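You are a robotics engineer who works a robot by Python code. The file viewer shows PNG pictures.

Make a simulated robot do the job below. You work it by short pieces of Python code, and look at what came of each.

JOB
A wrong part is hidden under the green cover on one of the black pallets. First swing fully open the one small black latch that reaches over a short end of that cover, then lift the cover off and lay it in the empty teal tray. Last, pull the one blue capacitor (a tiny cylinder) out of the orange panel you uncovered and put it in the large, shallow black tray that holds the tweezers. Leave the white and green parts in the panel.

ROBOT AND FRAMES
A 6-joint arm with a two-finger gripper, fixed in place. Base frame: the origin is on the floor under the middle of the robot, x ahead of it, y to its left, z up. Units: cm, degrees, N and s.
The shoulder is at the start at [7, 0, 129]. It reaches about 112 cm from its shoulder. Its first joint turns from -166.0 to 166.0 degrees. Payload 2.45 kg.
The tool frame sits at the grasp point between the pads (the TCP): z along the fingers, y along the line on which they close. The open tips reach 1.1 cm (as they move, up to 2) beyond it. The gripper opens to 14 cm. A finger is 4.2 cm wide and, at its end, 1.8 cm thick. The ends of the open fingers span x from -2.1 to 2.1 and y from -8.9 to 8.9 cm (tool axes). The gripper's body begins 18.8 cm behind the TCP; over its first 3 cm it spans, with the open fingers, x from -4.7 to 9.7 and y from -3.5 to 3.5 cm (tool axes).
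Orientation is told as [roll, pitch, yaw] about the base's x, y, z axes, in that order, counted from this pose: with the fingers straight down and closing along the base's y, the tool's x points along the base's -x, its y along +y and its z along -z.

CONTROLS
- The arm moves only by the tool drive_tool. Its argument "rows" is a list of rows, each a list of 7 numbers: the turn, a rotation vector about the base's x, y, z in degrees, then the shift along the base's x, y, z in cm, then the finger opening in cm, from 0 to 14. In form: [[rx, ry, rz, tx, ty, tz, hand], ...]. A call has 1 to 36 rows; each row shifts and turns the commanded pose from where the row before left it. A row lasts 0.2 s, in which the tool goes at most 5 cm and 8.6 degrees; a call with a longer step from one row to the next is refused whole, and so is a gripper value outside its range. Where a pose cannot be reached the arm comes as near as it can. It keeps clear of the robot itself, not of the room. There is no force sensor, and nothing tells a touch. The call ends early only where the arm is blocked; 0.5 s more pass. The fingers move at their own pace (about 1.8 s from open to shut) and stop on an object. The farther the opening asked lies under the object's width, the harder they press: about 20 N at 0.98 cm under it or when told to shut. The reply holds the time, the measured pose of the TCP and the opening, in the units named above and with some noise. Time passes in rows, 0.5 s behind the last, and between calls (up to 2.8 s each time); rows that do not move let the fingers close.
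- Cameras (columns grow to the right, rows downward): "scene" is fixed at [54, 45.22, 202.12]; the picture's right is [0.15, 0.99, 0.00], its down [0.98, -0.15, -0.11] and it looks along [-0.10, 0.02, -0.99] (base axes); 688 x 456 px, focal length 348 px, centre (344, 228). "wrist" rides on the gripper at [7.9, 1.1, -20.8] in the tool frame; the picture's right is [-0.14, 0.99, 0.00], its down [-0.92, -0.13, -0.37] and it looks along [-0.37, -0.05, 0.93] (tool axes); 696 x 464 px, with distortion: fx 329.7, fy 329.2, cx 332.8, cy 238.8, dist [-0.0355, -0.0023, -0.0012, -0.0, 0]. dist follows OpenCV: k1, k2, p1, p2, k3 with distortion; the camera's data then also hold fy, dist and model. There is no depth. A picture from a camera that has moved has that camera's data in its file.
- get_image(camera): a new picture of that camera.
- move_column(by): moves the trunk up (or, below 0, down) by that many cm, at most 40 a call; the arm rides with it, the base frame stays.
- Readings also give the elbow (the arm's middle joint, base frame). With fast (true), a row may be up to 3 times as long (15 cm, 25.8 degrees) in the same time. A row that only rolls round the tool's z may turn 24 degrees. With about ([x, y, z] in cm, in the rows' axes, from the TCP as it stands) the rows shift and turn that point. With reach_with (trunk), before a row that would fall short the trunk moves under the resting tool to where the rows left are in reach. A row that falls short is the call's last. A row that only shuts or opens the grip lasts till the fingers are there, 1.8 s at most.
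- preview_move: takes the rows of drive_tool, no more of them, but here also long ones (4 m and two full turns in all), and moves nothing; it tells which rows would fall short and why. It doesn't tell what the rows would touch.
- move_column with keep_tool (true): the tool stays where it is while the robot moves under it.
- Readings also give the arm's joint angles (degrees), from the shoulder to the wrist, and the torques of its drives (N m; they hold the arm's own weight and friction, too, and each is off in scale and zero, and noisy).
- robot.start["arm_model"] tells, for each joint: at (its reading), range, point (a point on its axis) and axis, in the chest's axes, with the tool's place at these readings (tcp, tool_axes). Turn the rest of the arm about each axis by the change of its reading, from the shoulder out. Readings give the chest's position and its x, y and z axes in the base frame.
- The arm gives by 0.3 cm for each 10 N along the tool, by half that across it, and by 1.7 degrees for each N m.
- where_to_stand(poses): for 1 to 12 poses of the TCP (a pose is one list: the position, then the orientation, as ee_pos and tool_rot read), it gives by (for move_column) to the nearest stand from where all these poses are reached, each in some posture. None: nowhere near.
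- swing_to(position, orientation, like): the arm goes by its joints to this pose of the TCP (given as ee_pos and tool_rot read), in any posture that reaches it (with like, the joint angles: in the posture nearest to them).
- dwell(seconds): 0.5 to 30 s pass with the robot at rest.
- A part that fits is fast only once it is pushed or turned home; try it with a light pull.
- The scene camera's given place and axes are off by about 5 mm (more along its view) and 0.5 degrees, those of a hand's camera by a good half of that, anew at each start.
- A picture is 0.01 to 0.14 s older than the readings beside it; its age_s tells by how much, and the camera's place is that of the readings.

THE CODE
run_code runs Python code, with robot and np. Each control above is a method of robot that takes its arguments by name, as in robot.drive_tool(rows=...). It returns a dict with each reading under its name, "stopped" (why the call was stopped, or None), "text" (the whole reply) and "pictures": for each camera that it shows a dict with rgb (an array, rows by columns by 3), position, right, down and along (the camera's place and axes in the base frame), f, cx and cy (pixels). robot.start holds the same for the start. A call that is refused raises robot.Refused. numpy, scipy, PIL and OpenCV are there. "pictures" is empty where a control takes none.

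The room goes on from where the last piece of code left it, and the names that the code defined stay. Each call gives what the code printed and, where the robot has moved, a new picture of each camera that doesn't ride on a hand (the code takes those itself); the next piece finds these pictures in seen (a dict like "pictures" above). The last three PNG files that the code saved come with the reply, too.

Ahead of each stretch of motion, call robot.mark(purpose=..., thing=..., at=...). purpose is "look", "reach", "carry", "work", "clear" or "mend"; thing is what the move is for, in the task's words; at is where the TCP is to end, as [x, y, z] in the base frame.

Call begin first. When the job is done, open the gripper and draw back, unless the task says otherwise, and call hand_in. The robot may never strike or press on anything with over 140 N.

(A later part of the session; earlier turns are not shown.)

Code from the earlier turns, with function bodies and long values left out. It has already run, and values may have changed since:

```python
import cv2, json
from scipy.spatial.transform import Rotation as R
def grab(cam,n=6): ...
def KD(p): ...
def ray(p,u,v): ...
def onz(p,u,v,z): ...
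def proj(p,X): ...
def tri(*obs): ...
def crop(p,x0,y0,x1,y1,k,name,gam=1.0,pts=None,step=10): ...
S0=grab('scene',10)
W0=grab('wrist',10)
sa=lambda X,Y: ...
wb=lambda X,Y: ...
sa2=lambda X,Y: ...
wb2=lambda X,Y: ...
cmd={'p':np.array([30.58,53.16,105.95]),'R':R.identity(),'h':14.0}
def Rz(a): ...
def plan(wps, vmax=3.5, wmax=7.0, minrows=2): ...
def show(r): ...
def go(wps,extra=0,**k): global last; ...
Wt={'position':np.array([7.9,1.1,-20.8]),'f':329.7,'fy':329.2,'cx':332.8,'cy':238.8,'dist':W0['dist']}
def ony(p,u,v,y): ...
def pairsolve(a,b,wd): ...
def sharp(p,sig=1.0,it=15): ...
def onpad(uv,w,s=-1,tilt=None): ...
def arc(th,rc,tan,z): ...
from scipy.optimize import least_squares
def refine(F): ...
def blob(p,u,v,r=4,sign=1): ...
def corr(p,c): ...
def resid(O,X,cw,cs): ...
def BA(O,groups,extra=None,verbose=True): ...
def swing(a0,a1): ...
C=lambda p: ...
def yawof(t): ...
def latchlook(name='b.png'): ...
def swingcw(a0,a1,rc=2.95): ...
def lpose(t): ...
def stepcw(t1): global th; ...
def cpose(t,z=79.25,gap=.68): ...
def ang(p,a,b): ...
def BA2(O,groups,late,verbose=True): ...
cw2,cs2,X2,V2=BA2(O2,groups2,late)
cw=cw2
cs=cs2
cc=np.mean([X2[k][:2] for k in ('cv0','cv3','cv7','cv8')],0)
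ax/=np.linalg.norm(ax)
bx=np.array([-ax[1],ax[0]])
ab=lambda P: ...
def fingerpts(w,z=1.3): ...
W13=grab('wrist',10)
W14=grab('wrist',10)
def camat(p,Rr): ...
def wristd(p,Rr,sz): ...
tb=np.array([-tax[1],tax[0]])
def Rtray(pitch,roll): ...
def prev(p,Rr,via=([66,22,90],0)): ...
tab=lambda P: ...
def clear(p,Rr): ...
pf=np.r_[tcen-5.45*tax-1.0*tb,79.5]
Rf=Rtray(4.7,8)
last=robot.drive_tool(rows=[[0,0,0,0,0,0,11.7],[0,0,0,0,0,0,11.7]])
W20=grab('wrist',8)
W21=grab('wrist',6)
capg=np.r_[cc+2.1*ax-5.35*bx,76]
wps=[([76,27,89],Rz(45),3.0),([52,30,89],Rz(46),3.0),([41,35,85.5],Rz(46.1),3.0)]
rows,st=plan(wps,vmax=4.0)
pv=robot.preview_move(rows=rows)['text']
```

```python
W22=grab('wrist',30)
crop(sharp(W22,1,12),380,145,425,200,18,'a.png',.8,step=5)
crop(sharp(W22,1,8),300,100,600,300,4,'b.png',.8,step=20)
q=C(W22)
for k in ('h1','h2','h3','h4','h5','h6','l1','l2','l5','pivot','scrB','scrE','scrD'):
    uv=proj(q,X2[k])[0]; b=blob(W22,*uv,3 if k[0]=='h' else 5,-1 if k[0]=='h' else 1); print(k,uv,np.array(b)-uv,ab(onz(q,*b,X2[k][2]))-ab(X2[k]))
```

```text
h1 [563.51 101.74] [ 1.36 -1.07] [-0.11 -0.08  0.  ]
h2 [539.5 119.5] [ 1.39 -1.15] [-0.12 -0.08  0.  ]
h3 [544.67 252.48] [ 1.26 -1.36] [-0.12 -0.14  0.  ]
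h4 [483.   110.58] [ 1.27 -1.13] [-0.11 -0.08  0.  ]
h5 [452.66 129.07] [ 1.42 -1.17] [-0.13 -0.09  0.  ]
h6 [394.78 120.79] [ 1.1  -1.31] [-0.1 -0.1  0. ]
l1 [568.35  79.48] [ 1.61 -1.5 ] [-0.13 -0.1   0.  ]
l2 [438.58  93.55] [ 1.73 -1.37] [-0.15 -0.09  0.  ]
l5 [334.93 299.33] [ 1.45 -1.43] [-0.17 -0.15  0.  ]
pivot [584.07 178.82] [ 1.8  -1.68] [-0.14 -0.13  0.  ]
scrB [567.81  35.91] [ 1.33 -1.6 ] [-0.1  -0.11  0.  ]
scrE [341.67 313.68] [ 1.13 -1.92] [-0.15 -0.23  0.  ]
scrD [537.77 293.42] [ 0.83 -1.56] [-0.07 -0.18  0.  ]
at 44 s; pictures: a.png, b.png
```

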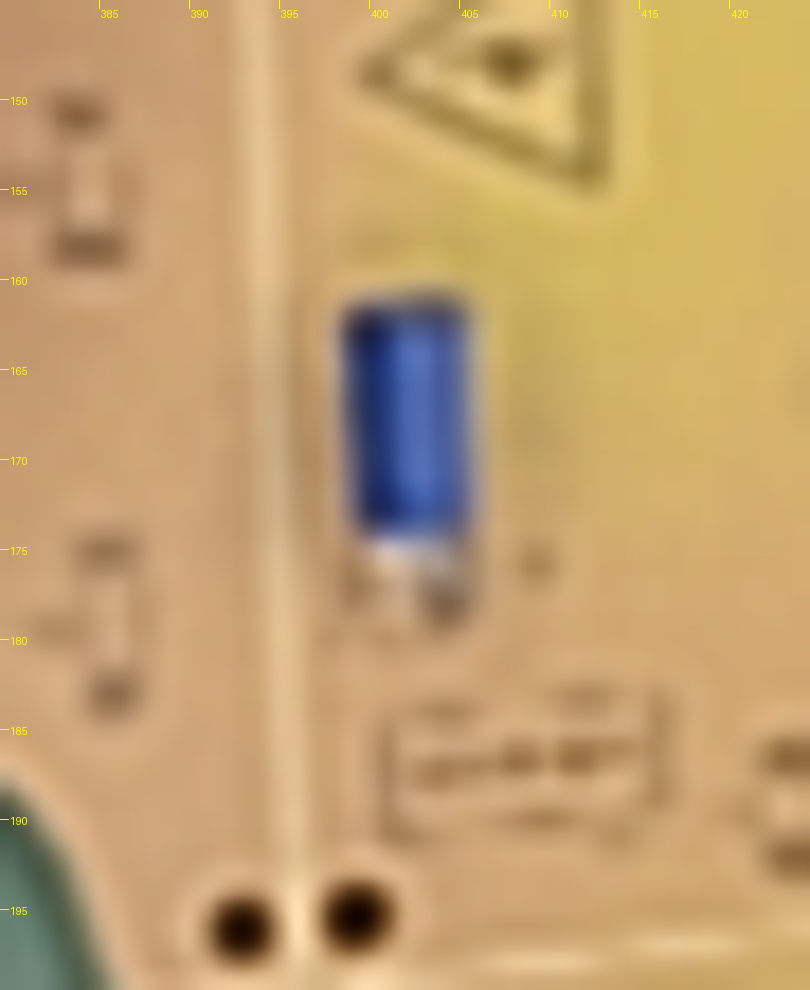

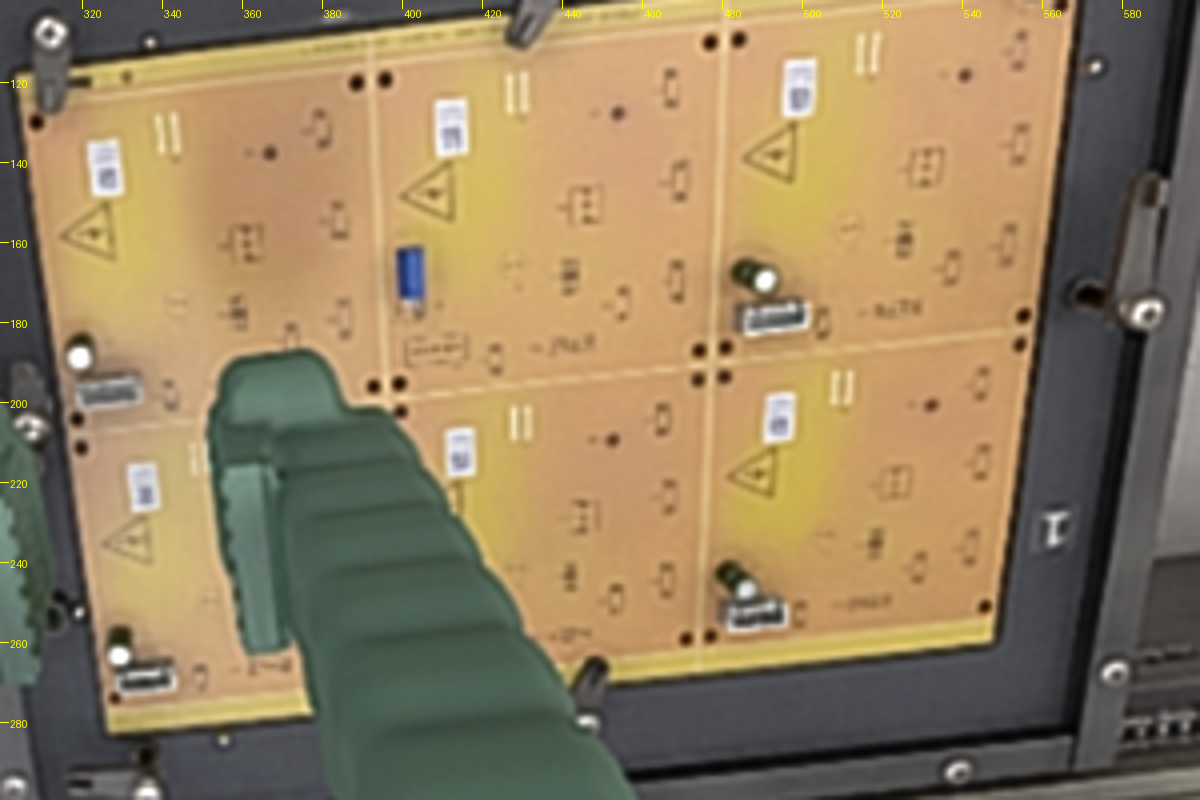

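```python
q=C(W22)
for z in (75.75,76.0): print(z,ab(onz(q,401.9,161.2,z)),ab(onz(q,402.4,174.4,z)),'W5',ab(onz(V2['W5'],121.8,145.7,z)),ab(onz(V2['W5'],122.6,152,z)),'W15/14',ab(onz(C(W14),268.5,306,z)))
e1=onz(q,401.9,161.2,75.8);e2=onz(q,402.4,174.4,75.8); print(np.degrees(np.arctan2(*(e2-e1)[1::-1])),np.linalg.norm(e2-e1))
cp=(e1+e2)/2+np.r_[.05*ax+.05*bx,0]; print(cp); yawk=46.1
go([([36.5,37.7,82.0],Rz(yawk),2.0),([cp[0],cp[1],80.0],Rz(yawk),2.0)],vmax=2.2)
W23=grab('wrist',20)
crop(sharp(W23,1,10),285,170,385,275,9,'a.png',.8,step=5,pts=proj(C(W23),[e1,e2]))
```

```text
75.75 [ 2.04 -6.05 75.75] [ 2.07 -4.83 75.75] W5 [ 2.16 -5.91 75.75] [ 2.22 -5.46 75.75] W15/14 [ 2.1  -5.94 75.75]
76.0 [ 2.09 -6.1  76.  ] [ 2.11 -4.89 76.  ] W5 [ 2.   -5.93 76.  ] [ 2.06 -5.48 76.  ] W15/14 [ 1.94 -5.86 76.  ]
44.829061160493765 1.2182451094719633
[34.86 38.47 75.8 ]
t 45.3 pos [34.95, 38.49, 80.09] rot [-0.2, 0.0, 46.3] grip 2.0 stop None
  cmd [34.86 38.47 80.  ] [ 0.   0.  46.1] q [-54.2, 42.3, 0.0, 118.2, -0.6, 19.5, 8.5] tau [-0.16, -26.83, -0.83, -5.02, 0.01, 0.14, 0.1]
at 45 s; pictures: scene, a.png
```

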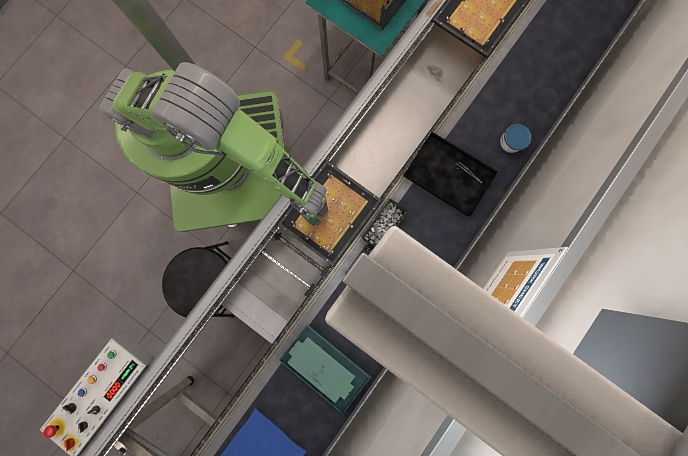

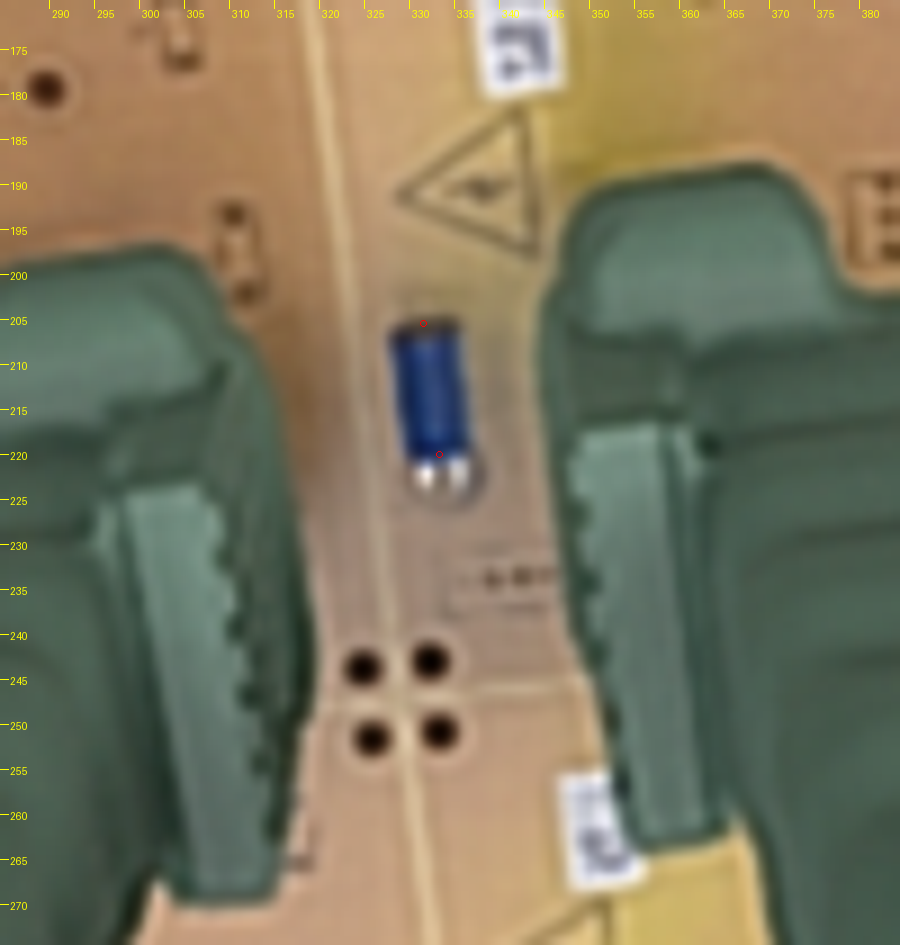

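```python
qt=corr(Wt,cw)
print('midline',onz(qt,328.1,220.2,-.7),onz(qt,334.5,266.9,-.7))
print('tip edges',onz(qt,315.5,217,2.5),onz(qt,319.7,242,2.5),onz(qt,344.8,213,2.5),onz(qt,348.2,239,2.5))
print('cap',onz(qt,331.7,205.6,80.05-75.8),onz(qt,333.4,220.6,80.05-75.8))
print(tri((C(W23),332.5,213.2),(C(W22),402.15,167.8)), tri((C(W23),324.8,243.7),(C(W22),392.9,196.1)))
print(onz(C(W23),332.5,213.2,75.8))
```

```text
midline [ 1.15 -0.   -0.7 ] [-2.22 -0.05 -0.7 ]
tip edges [ 0.48 -1.1   2.5 ] [-1.55 -1.09  2.5 ] [0.49 1.1  2.5 ] [-1.6  1.1  2.5]
cap [0.69 0.14 4.25] [-0.56  0.1   4.25]
(array([34.79, 38.46, 75.88]), [0.02, 0.02]) (array([37.32, 39.65, 75.66]), [0.01, 0.01])
[34.81 38.5  75.8 ]
at 45 s; pictures: none, as the robot has not moved
```

```python
yawk=45.4
gk=cp[:2]-.4*bx-.13*ax
go([([gk[0],gk[1],78.8],Rz(yawk),1.6),([gk[0],gk[1],77.92],Rz(yawk),1.6)],vmax=.9)
W24=grab('wrist',15)
crop(sharp(W24,1,10),295,180,375,275,10,'a.png',.8,step=5)
```

```text
t 46.5 pos [34.53, 38.3, 78.0] rot [-0.1, 0.0, 45.7] grip 1.58 stop None
  cmd [34.49 38.27 77.92] [ 0.   0.  45.4] q [-54.4, 44.8, 0.0, 118.3, -0.5, 17.0, 9.2] tau [-1.12, -26.15, -1.01, -4.59, 0.01, 0.12, 0.13]
at 47 s; pictures: scene, a.png
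```

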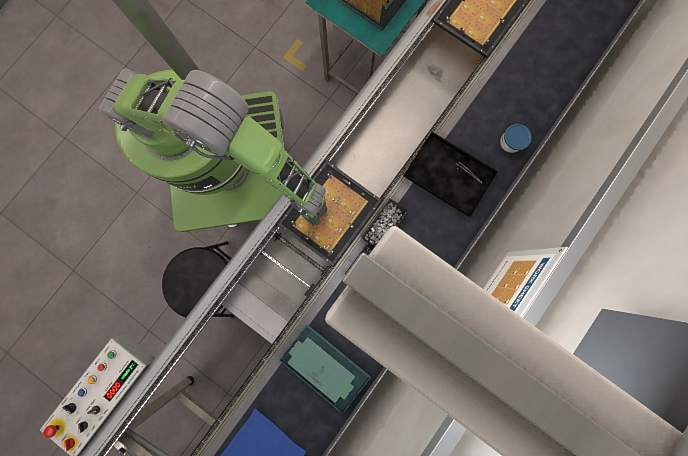

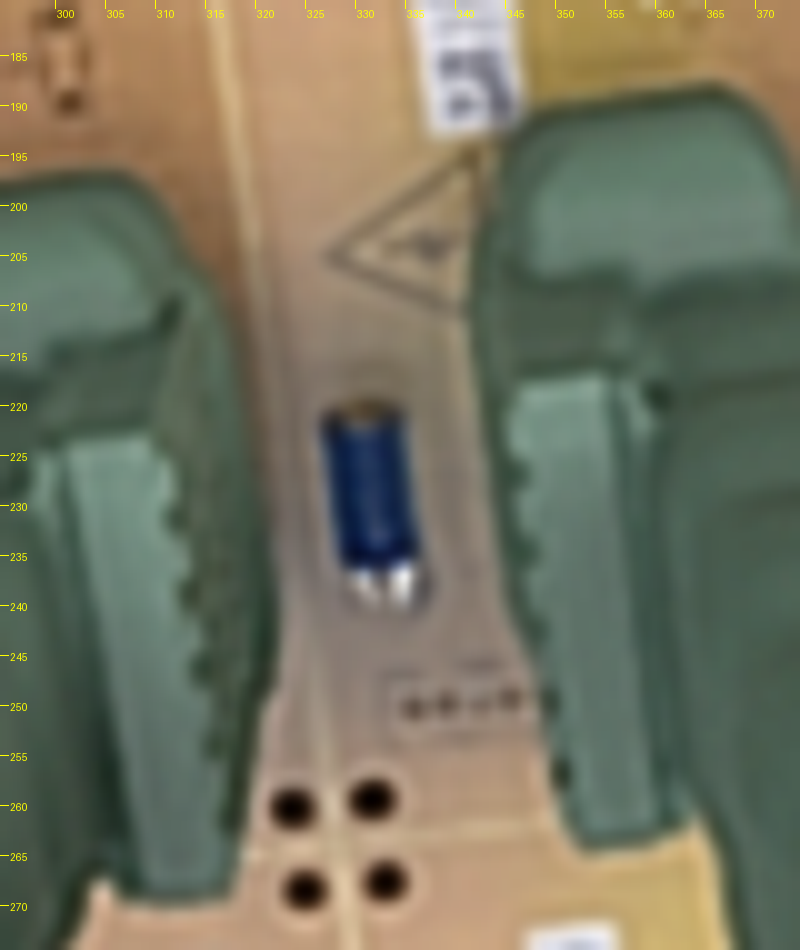

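```python
last=robot.drive_tool(rows=[[0,0,0,0,0,-.06,1.6],[0,0,0,0,0,0,0]]); cmd['h']=0; cmd['p']=cmd['p']-[0,0,.06]; show(last)
W25=grab('wrist',15)
crop(sharp(W25,1,10),295,180,375,275,10,'a.png',.7,step=5)
```

```text
t 47.6 pos [34.37, 38.24, 78.12] rot [0.0, -0.1, 45.7] grip 0.01 stop None
  cmd [34.49 38.27 77.86] [ 0.   0.  45.4] q [-54.5, 44.6, 0.0, 118.4, -0.4, 16.9, 9.1] tau [-0.61, -23.63, -0.94, -4.2, -0.22, 0.06, 0.12]
at 48 s; pictures: scene, a.png
```

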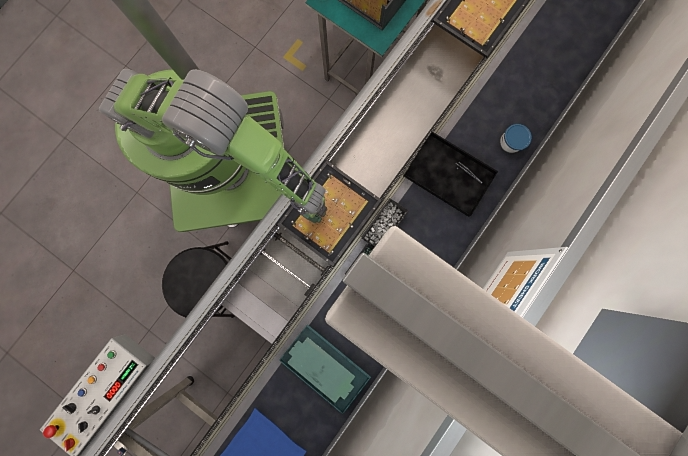

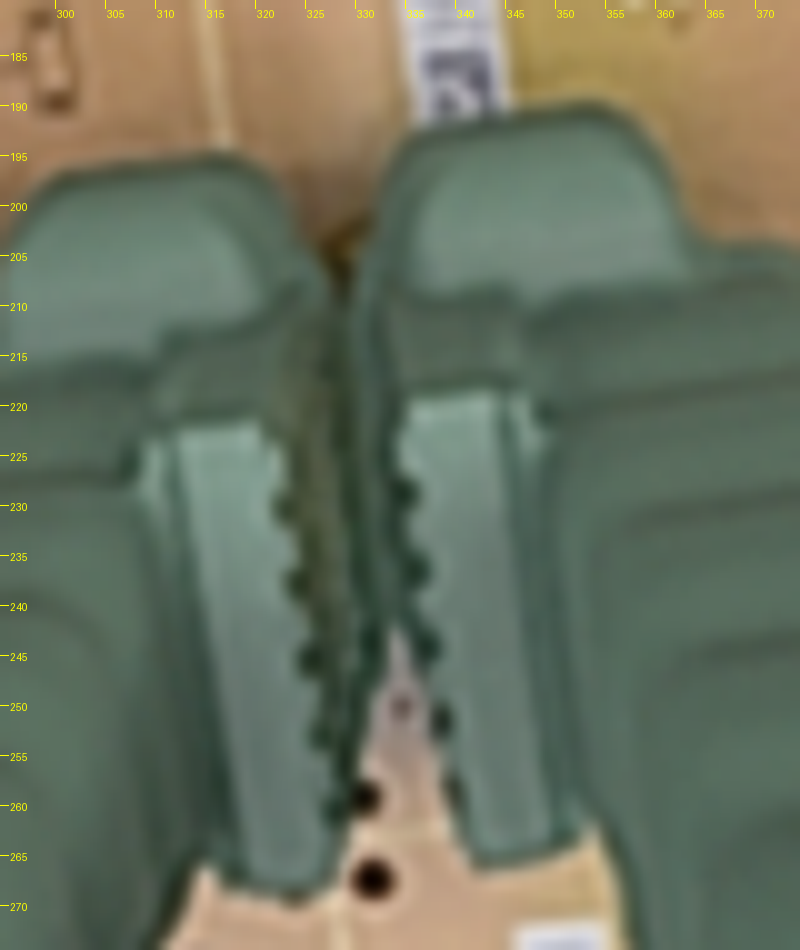

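```python
robot.mark(purpose='mend',thing='blue capacitor',at=[float(gk[0]),float(gk[1]),77.6])
last=robot.drive_tool(rows=[[0,0,0,0,0,.15,1.4],[0,0,0,0,0,0,1.4],[0,0,0,0,0,0,1.4],[0,0,0,0,0,-.3,1.4],[0,0,0,0,0,-.21,1.4]]); cmd['h']=1.4; cmd['p']=cmd['p']-[0,0,.36]; show(last)
W26=grab('wrist',15)
crop(sharp(W26,1,10),295,180,375,275,10,'a.png',.7,step=5)
```

```text
t 48.8 pos [34.52, 38.33, 78.01] rot [0.0, -0.1, 45.7] grip 1.41 stop None
  cmd [34.49 38.27 77.5 ] [ 0.   0.  45.4] q [-54.5, 44.8, 0.0, 118.4, -0.4, 16.7, 9.1] tau [-0.9, -20.93, -0.85, -4.07, -0.09, -0.26, 0.11]
at 49 s; pictures: scene, a.png
```

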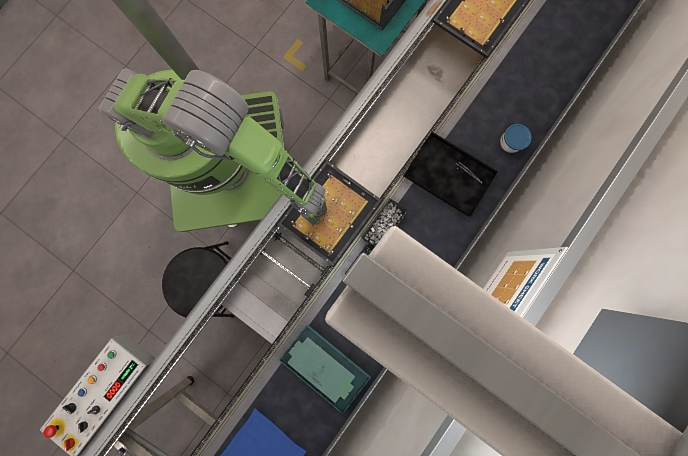

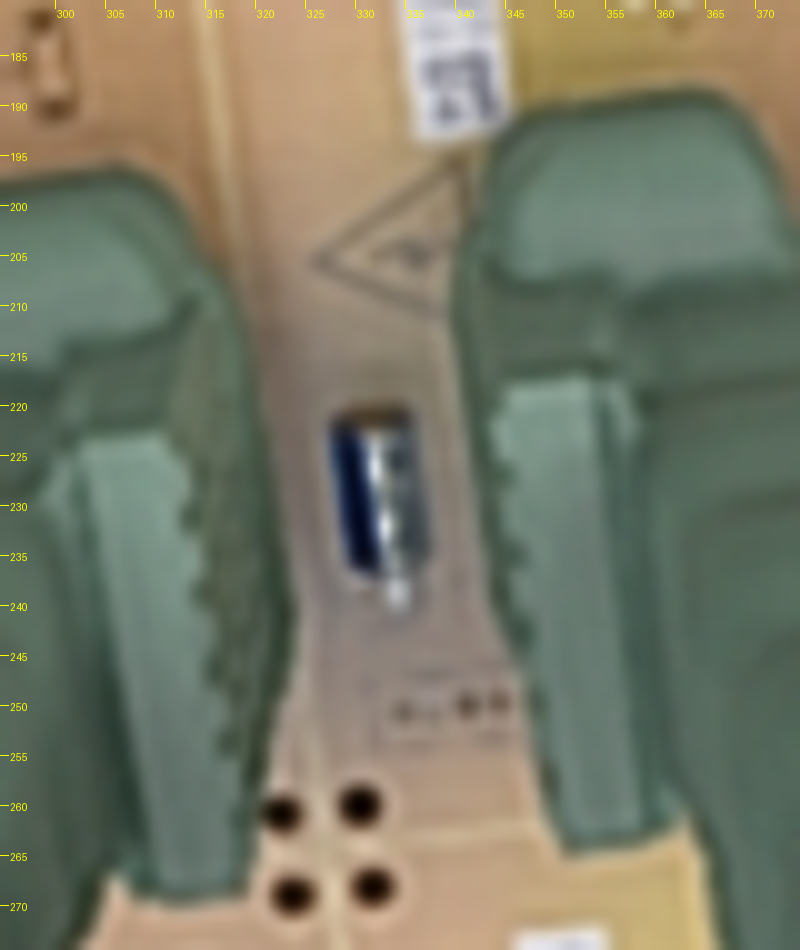

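```python
last=robot.drive_tool(rows=[[0,0,0,0,0,.42,1.4]]); cmd['p']=cmd['p']+[0,0,.42]; show(last)
W27=grab('wrist',40)
def cropc(p,x0,y0,x1,y1,k,name,lo=30,hi=150):
    q=dict(p); q['rgb']=(np.clip((p['rgb'].astype(float)-lo)/(hi-lo),0,1)*255).astype(np.uint8); crop(q,x0,y0,x1,y1,k,name,1.0,step=5)
cropc(sharp(W27,1,10),285,185,375,275,11,'a.png',20,130)
cropc(sharp(W13,1,6),215,195,285,285,11,'b.png',20,150)
cropc(sharp(W21,1,4),200,195,270,290,11,'c.png',20,150)
```

```text
t 49.4 pos [34.49, 38.35, 77.85] rot [0.0, 0.0, 45.7] grip 1.41 stop None
  cmd [34.49 38.27 77.92] [ 0.   0.  45.4] q [-54.5, 44.8, 0.0, 118.3, -0.4, 16.9, 9.2] tau [-0.45, -27.02, -0.84, -4.71, -0.1, 0.12, 0.13]
at 49 s; pictures: scene, a.png, b.png, c.png
```

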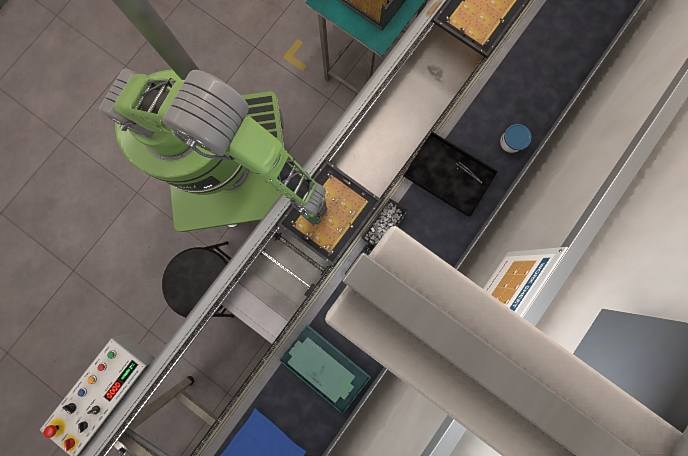

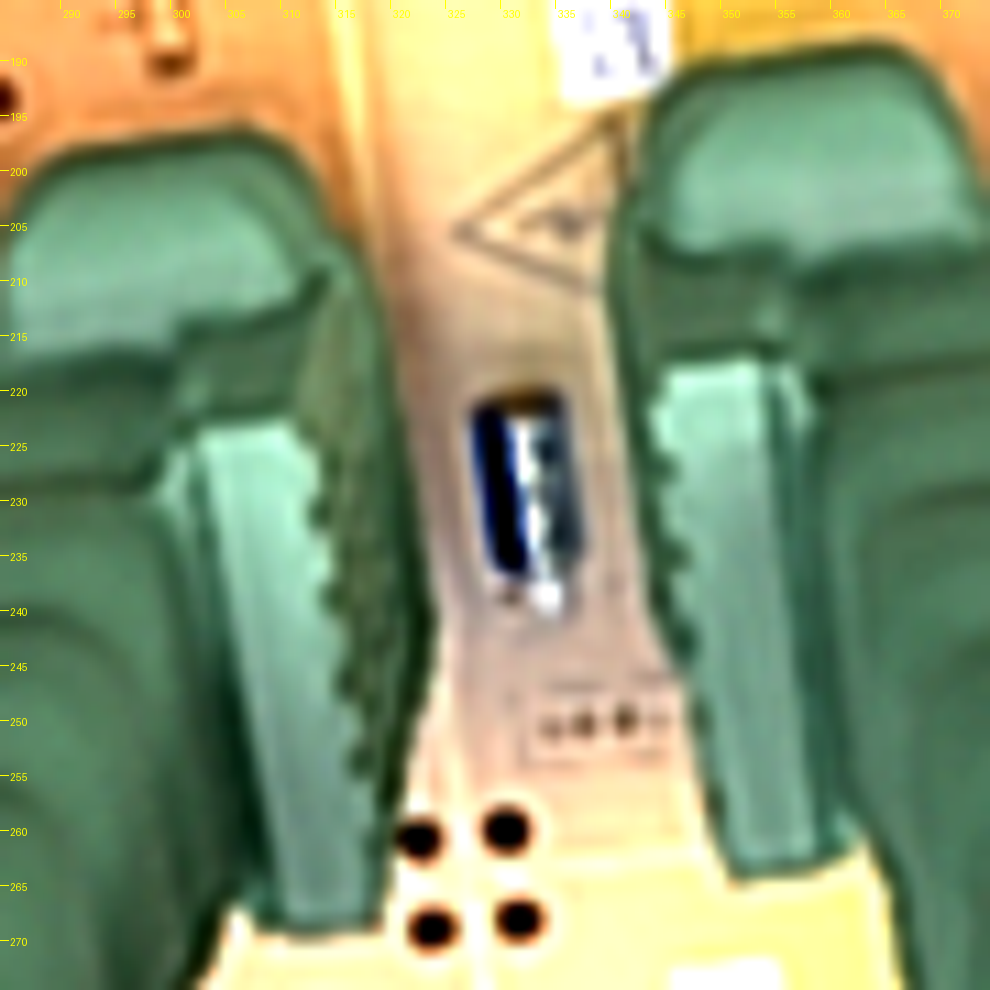

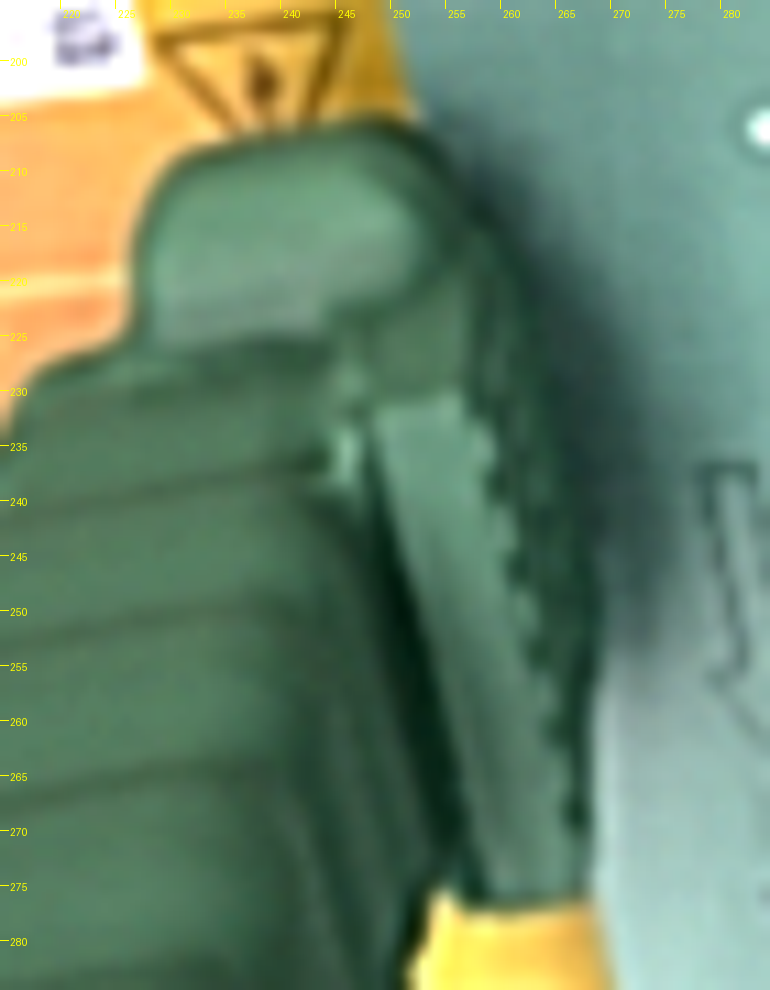

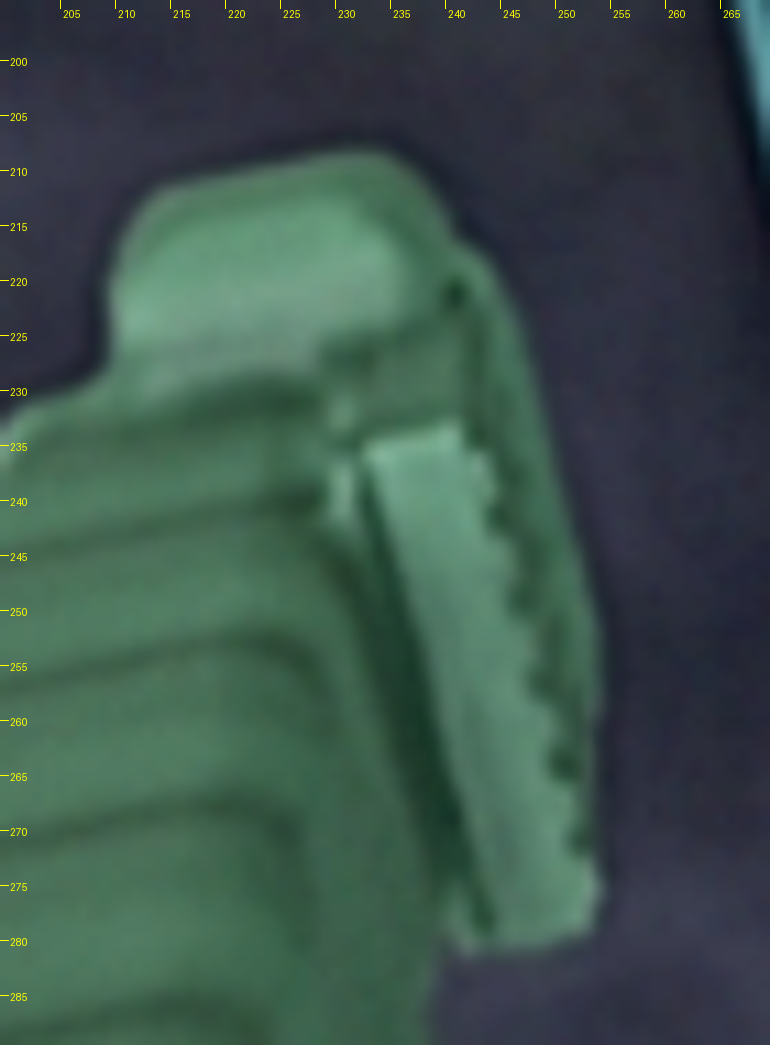

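```python
def relpose(Pa,Pb,z=75.45,verbose=True):
    g=lambda p:cv2.cvtColor(p['rgb'],cv2.COLOR_RGB2GRAY)
    ga_,gb=g(Pa),g(Pb); q=C(Pa)
    m=np.zeros_like(ga_); poly=proj(q,[np.r_[cc+a*ax+b*bx,z] for a,b in [(-12.5,-10),(10,-10),(10,5),(-12.5,5)]]).astype(np.int32); cv2.fillPoly(m,[poly],255)
    hsv=cv2.cvtColor(Pa['rgb'],cv2.COLOR_RGB2HSV); fing=((hsv[...,0]>45)&(hsv[...,0]<100)).astype(np.uint8); m[cv2.dilate(fing,np.ones((31,31)))>0]=0
    pa=cv2.goodFeaturesToTrack(ga_,150,.02,8,mask=m); pb,stt,er=cv2.calcOpticalFlowPyrLK(ga_,gb,pa,None,winSize=(15,15),maxLevel=2,criteria=(3,50,.001))
    pa=pa[stt[:,0]>0,0];pb=pb[stt[:,0]>0,0]; Xw=np.array([onz(q,u,v,z) for u,v in pa])
    def cam(x):
        Rr=R.from_rotvec(np.radians(x[3:])); tcp=cmd['p']; o=dict(q); o['position']=tcp+Rr.apply(q['position']-tcp)+x[:3]
        for k in ('right','down','along'): o[k]=Rr.apply(q[k])
        return o
    s=least_squares(lambda x:np.r_[(proj(cam(x),Xw)-pb).ravel()/.1,x[3:]/.1],np.zeros(6),loss='cauchy')
    if verbose: print(len(pa),'shift a,b,z',np.round([s.x[:2]@ax,s.x[:2]@bx,s.x[2]],3).tolist(),'rot',s.x[3:],'med',np.median(np.abs(s.fun))*.1)
    return s.x
for nm,p in (('W24 open, cmd 77.92',W24),('W25 shut, cmd 77.86',W25),('W26 pressed, cmd 77.5',W26)): print(nm); relpose(W27,p)
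```

```text
W24 open, cmd 77.92
66 shift a,b,z [0.092, 0.012, 0.024] rot [-0.11 -0.02  0.04] med 0.11075737199374203
W25 shut, cmd 77.86
66 shift a,b,z [0.005, 0.005, 0.101] rot [ 0.02 -0.02 -0.01] med 0.05978428407968295
W26 pressed, cmd 77.5
66 shift a,b,z [0.006, -0.006, -0.012] rot [ 0.07 -0.03  0.  ] med 0.029364191496739522
at 49 s; pictures: none, as the robot has not moved
```

```python
last=robot.drive_tool(rows=[[0,0,0,*(-.06*ax),0,1.4],[0,0,0,0,0,0,.3]]); cmd['h']=.3; cmd['p']=cmd['p']+np.r_[-.06*ax,0]; show(last)
W28=grab('wrist',30); relpose(W27,W28)
cropc(sharp(W28,1,10),295,185,370,275,11,'a.png',10,130)
```

```text
t 54.7 pos [34.5, 38.29, 77.99] rot [0.0, -0.1, 45.7] grip 0.02 stop None
  cmd [34.44 38.32 77.92] [ 0.   0.  45.4] q [-54.5, 44.6, 0.0, 118.4, -0.5, 16.9, 9.2] tau [-0.64, -25.15, -0.95, -4.5, -0.05, 0.13, 0.09]
66 shift a,b,z [0.006, -0.001, 0.115] rot [ 0.04 -0.01 -0.  ] med 0.06969110989416549
at 55 s; pictures: scene, a.png
```

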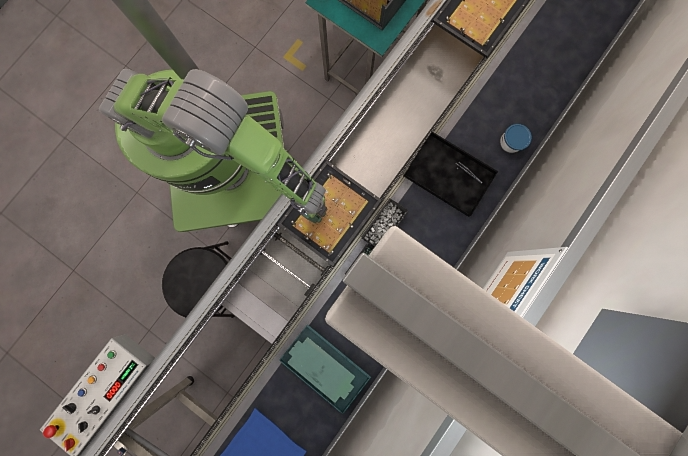

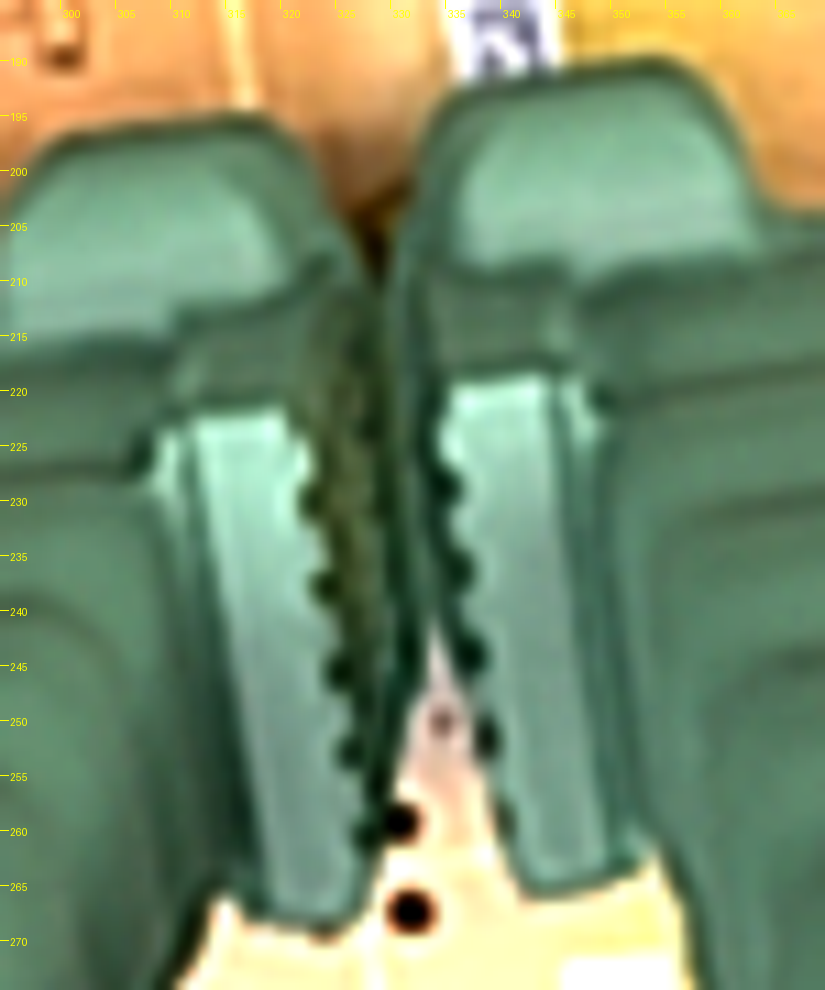

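```python
robot.mark(purpose='work',thing='blue capacitor',at=[float(cmd['p'][0]),float(cmd['p'][1]),80.4])
p0=cmd['p'].copy()
go([(p0+[0,0,1.2],Rz(yawk),0),(p0+np.r_[.8*bx,2.4],Rz(yawk),0)],vmax=.7)
W29=grab('wrist',20)
cropc(sharp(W29,1,10),295,165,370,275,9,'a.png',10,200)
```

```text
t 56.4 pos [35.07, 38.94, 80.38] rot [0.0, -0.1, 45.7] grip 0.02 stop None
  cmd [35.   38.89 80.32] [ 0.   0.  45.4] q [-54.4, 42.1, 0.0, 117.5, -0.4, 20.3, 8.9] tau [-0.48, -26.04, -0.84, -5.77, -0.01, 0.28, 0.04]
at 56 s; pictures: scene, a.png
```

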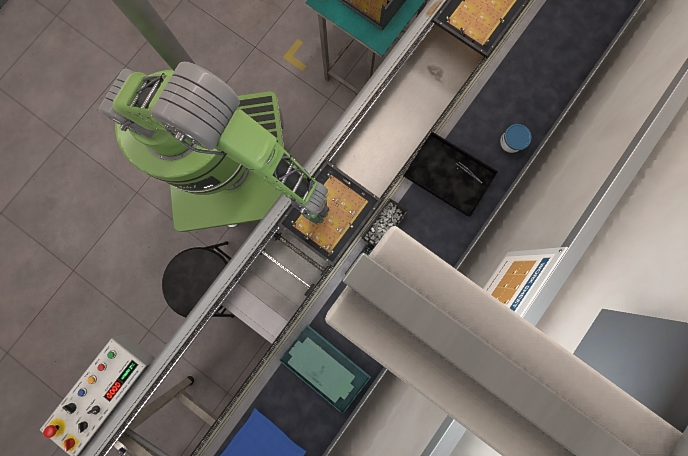

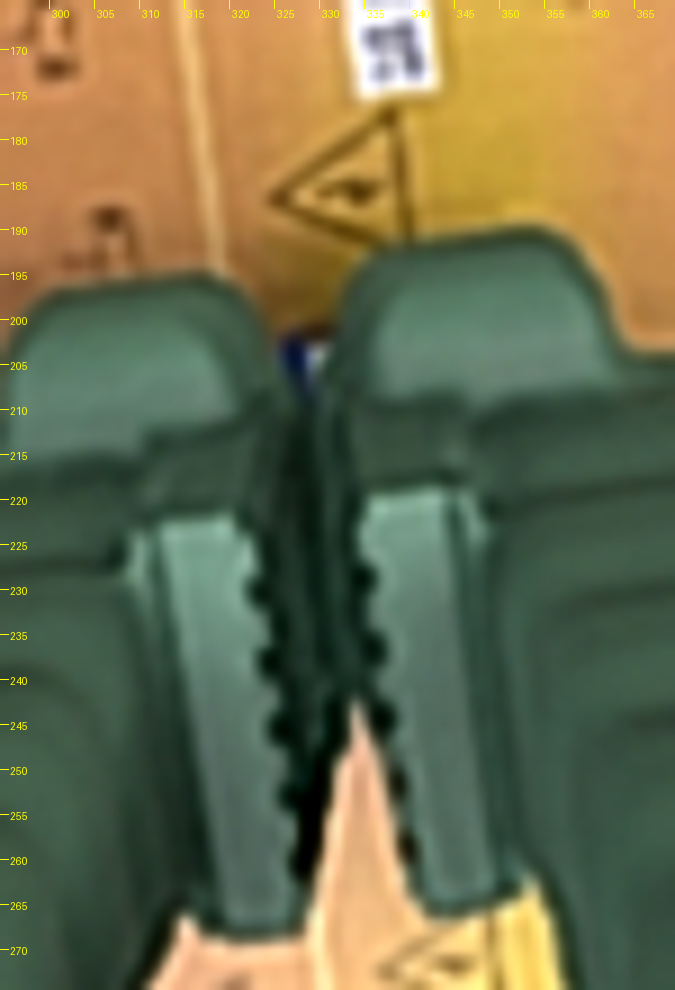

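```python
cp2=onz(C(W27),332.5,228.6,75.75); print(cp,cp2)
cp2=(cp2+cp)/2+np.r_[-.08*ax,0]
robot.mark(purpose='mend',thing='blue capacitor',at=[float(cp2[0]),float(cp2[1]),77.9])
yawe=-44.6
go([([cp2[0],cp2[1],79.3],Rz(yawe),2.4)],wmax=7.5)
W30=grab('wrist',30)
cropc(sharp(W30,1,10),290,180,375,270,11,'a.png',10,220)
```

```text
[34.86 38.47 75.8 ] [34.71 38.56 75.75]
t 59.6 pos [34.72, 38.58, 79.4] rot [0.0, 0.1, -44.6] grip 2.38 stop None
  cmd [34.72 38.57 79.3 ] [  0.    0.  -44.6] q [-54.2, 43.3, 0.0, 117.9, 0.4, 18.8, 98.4] tau [-0.69, -27.0, -0.92, -5.05, -0.12, 0.22, 0.12]
at 60 s; pictures: scene, a.png
```

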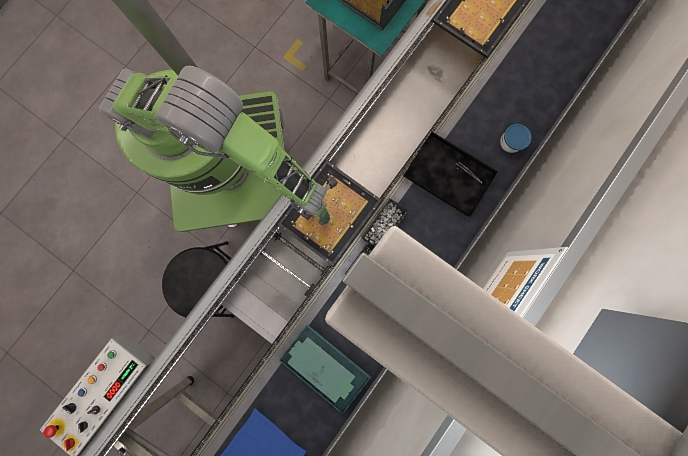

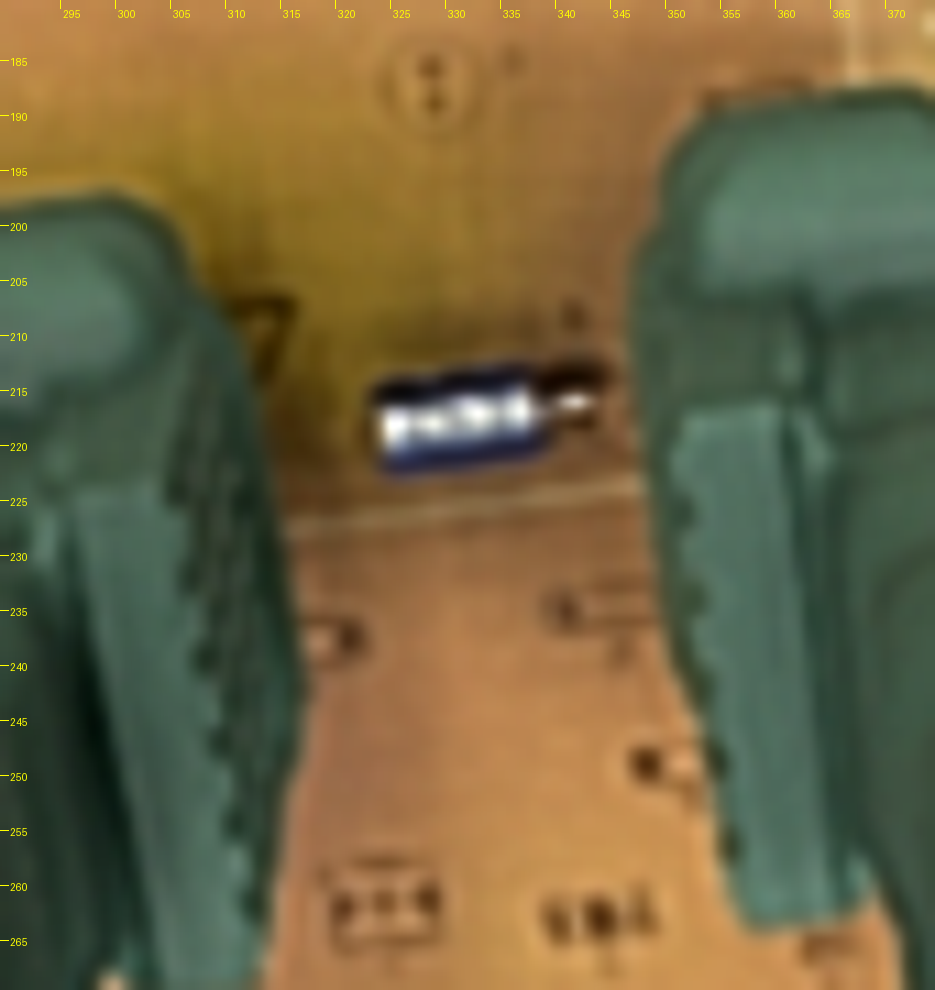

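```python
ge=cp2[:2]+.03*bx
go([([ge[0],ge[1],77.9],Rz(yawe),2.0)],vmax=.7,minrows=3)
W31=grab('wrist',15)
last=robot.drive_tool(rows=[[0,0,0,0,0,0,1.5],[0,0,0,0,0,0,.9]]); cmd['h']=.9; show(last)
W32=grab('wrist',30); relpose(W31,W32)
cropc(sharp(W31,1,10),295,185,370,265,8,'a.png',10,220)
cropc(sharp(W32,1,10),295,185,370,265,11,'b.png',10,220)
```

```text
t 60.8 pos [34.77, 38.76, 78.07] rot [-0.1, 0.1, -44.6] grip 2.0 stop None
  cmd [34.75 38.59 77.9 ] [  0.    0.  -44.6] q [-54.3, 45.0, 0.0, 117.4, 0.4, 17.6, 98.5] tau [-1.0, -27.54, -0.89, -4.73, -0.12, 0.13, 0.13]
t 62.3 pos [34.83, 38.52, 78.03] rot [-0.1, 0.1, -44.6] grip 1.21 stop None
  cmd [34.75 38.59 77.9 ] [  0.    0.  -44.6] q [-54.2, 45.0, 0.0, 117.6, 0.4, 17.5, 98.4] tau [-0.51, -26.85, -0.79, -5.07, -0.05, 0.13, 0.09]
110 shift a,b,z [0.066, -0.079, -0.015] rot [ 0.02 -0.    0.02] med 0.05294221725841908
at 62 s; pictures: scene, a.png, b.png
```

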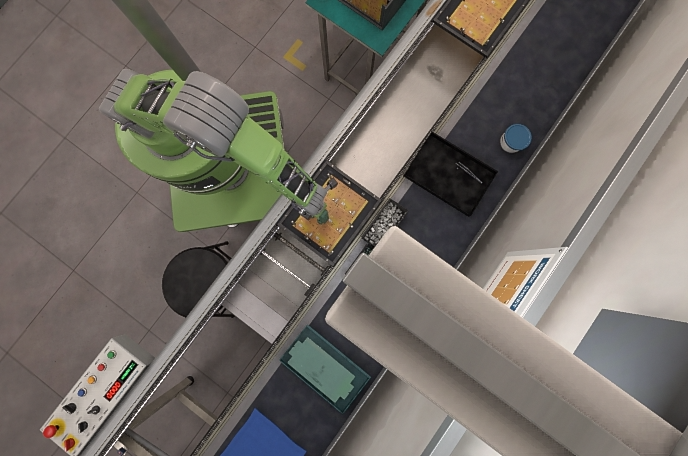

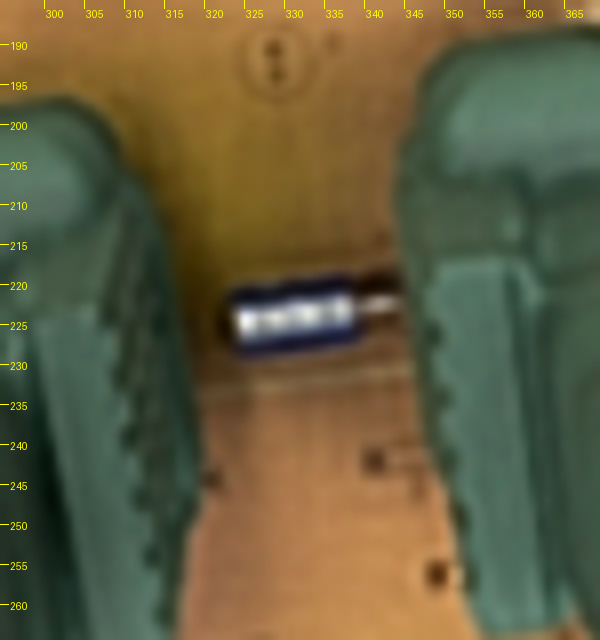

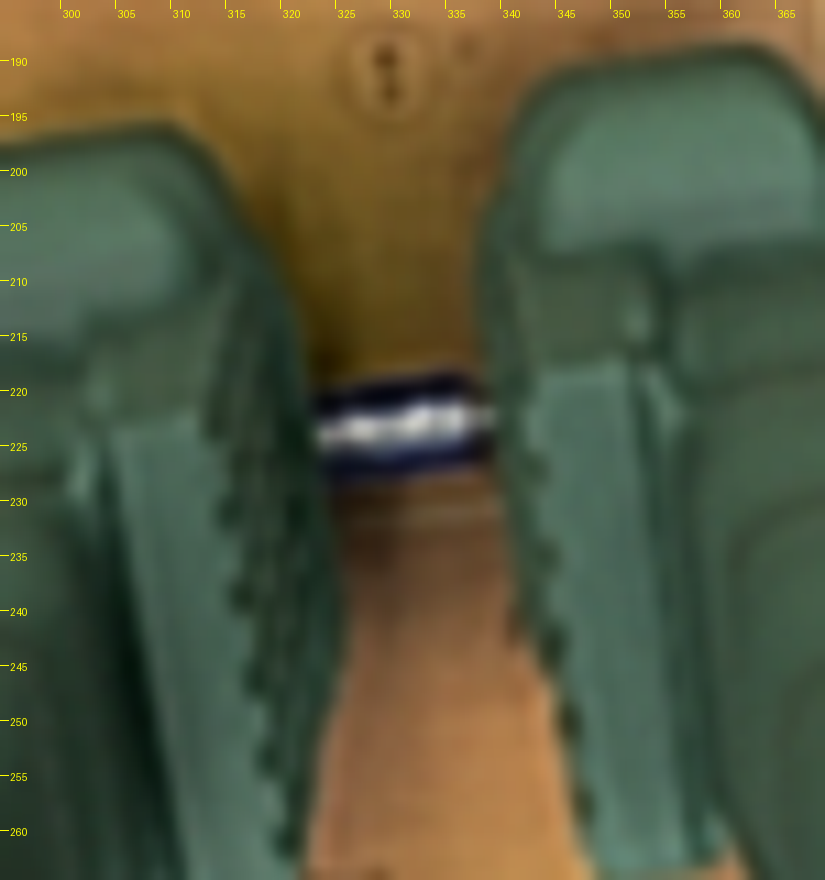

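```python
robot.mark(purpose='work',thing='blue capacitor',at=[float(ge[0]),float(ge[1]),80.5])
go([([ge[0],ge[1],80.5],Rz(yawe),.9)],vmax=.6)
W33=grab('wrist',20)
cropc(sharp(W33,1,10),295,175,370,265,10,'b.png',10,220)
```

```text
t 64.0 pos [34.67, 38.73, 80.59] rot [-0.1, 0.1, -44.6] grip 1.21 stop None
  cmd [34.75 38.59 80.5 ] [  0.    0.  -44.6] q [-54.3, 41.6, 0.0, 118.2, 0.3, 20.3, 98.6] tau [-0.22, -26.64, -0.95, -5.3, -0.04, 0.27, 0.08]
at 64 s; pictures: scene, b.png
```

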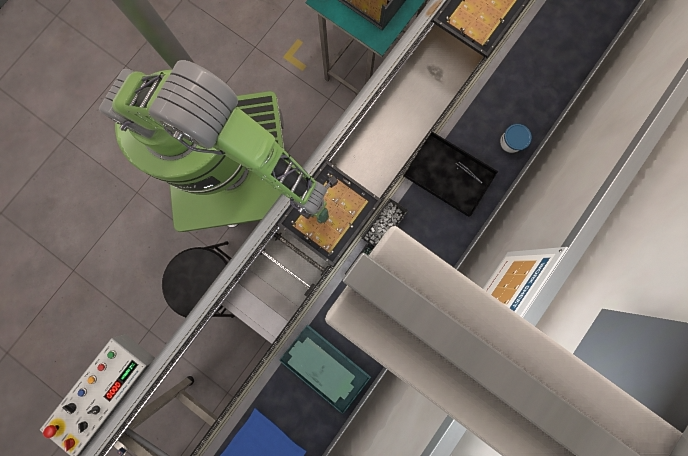

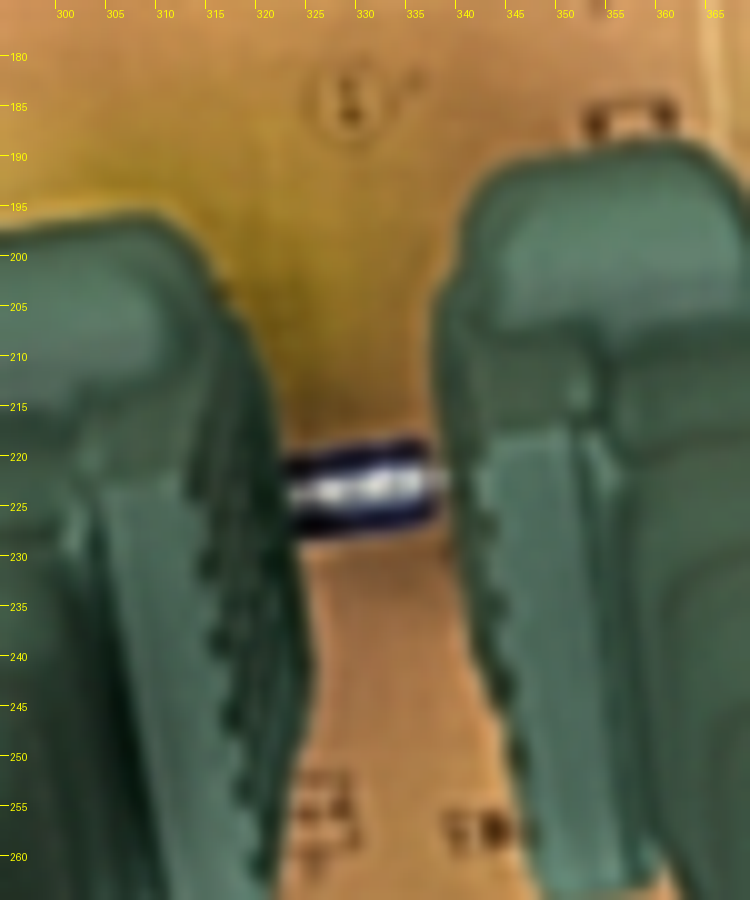

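```python
qs=corr(S0,cs); q0=C(W0)
for k,(a,b) in {'bt1':((120,502),(52,436)),'bt2':((714,870),(610,862)),'bt3':((973,464),(1004,436)),'btdot':((607,435),(614,367))}.items():
    print(k,tri((qs,*sa2(*a)[1:]),(q0,*wb2(*b)[1:])))
pb=np.array([24.3,79.8,79.1]); rad=np.r_[pb[:2]-[7,0],0]; rad/=np.linalg.norm(rad)
Rb=R.from_rotvec(np.radians(5)*np.cross(rad,[0,0,1.]))*Rz(-15); print(wristd(pb,Rb,119.0))
robot.mark(purpose='carry',thing='blue capacitor',at=[float(v) for v in pb])
wps=[([34,41,84],Rz(-43),.9),([26,73,84],R.from_rotvec(np.radians(4)*np.cross(rad,[0,0,1.]))*Rz(-19),.9),(pb+[0,0,3.2],Rb,.9)]
rows,st=plan(wps,vmax=2.8); pv=robot.preview_move(rows=rows+[[0,0,0,0,0,-3.3,.9]])['text']; print(pv)
if 'every row' in pv:
    go(wps,vmax=2.8)
    W34=grab('wrist',20)
    crop(W34,0,0,696,464,2,'a.png',.6,step=50)
    cropc(sharp(W34,1,10),295,175,370,265,8,'b.png',0,180)
```

```text
bt1 (array([25.15, 71.45, 76.48]), [0.14, 0.14])
bt2 (array([43.61, 92.2 , 78.64]), [0.26, 0.26])
bt3 (array([ 29.08, 105.44,  78.36]), [0.03, 0.03])
btdot (array([25.28, 91.78, 76.35]), [0.06, 0.06])
79.36888739128827
every row is in reach
t 68.1 pos [24.28, 80.0, 82.22] rot [5.2, 0.4, -14.9] grip 1.16 stop None
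  cmd [24.3 79.8 82.3] [  4.99   0.24 -14.99] q [-77.7, 77.9, 0.0, 32.2, 0.2, 64.7, 92.6] tau [-1.29, -37.67, -0.72, -11.36, -0.02, 0.19, 0.11]
at 68 s; pictures: scene, a.png, b.png
```

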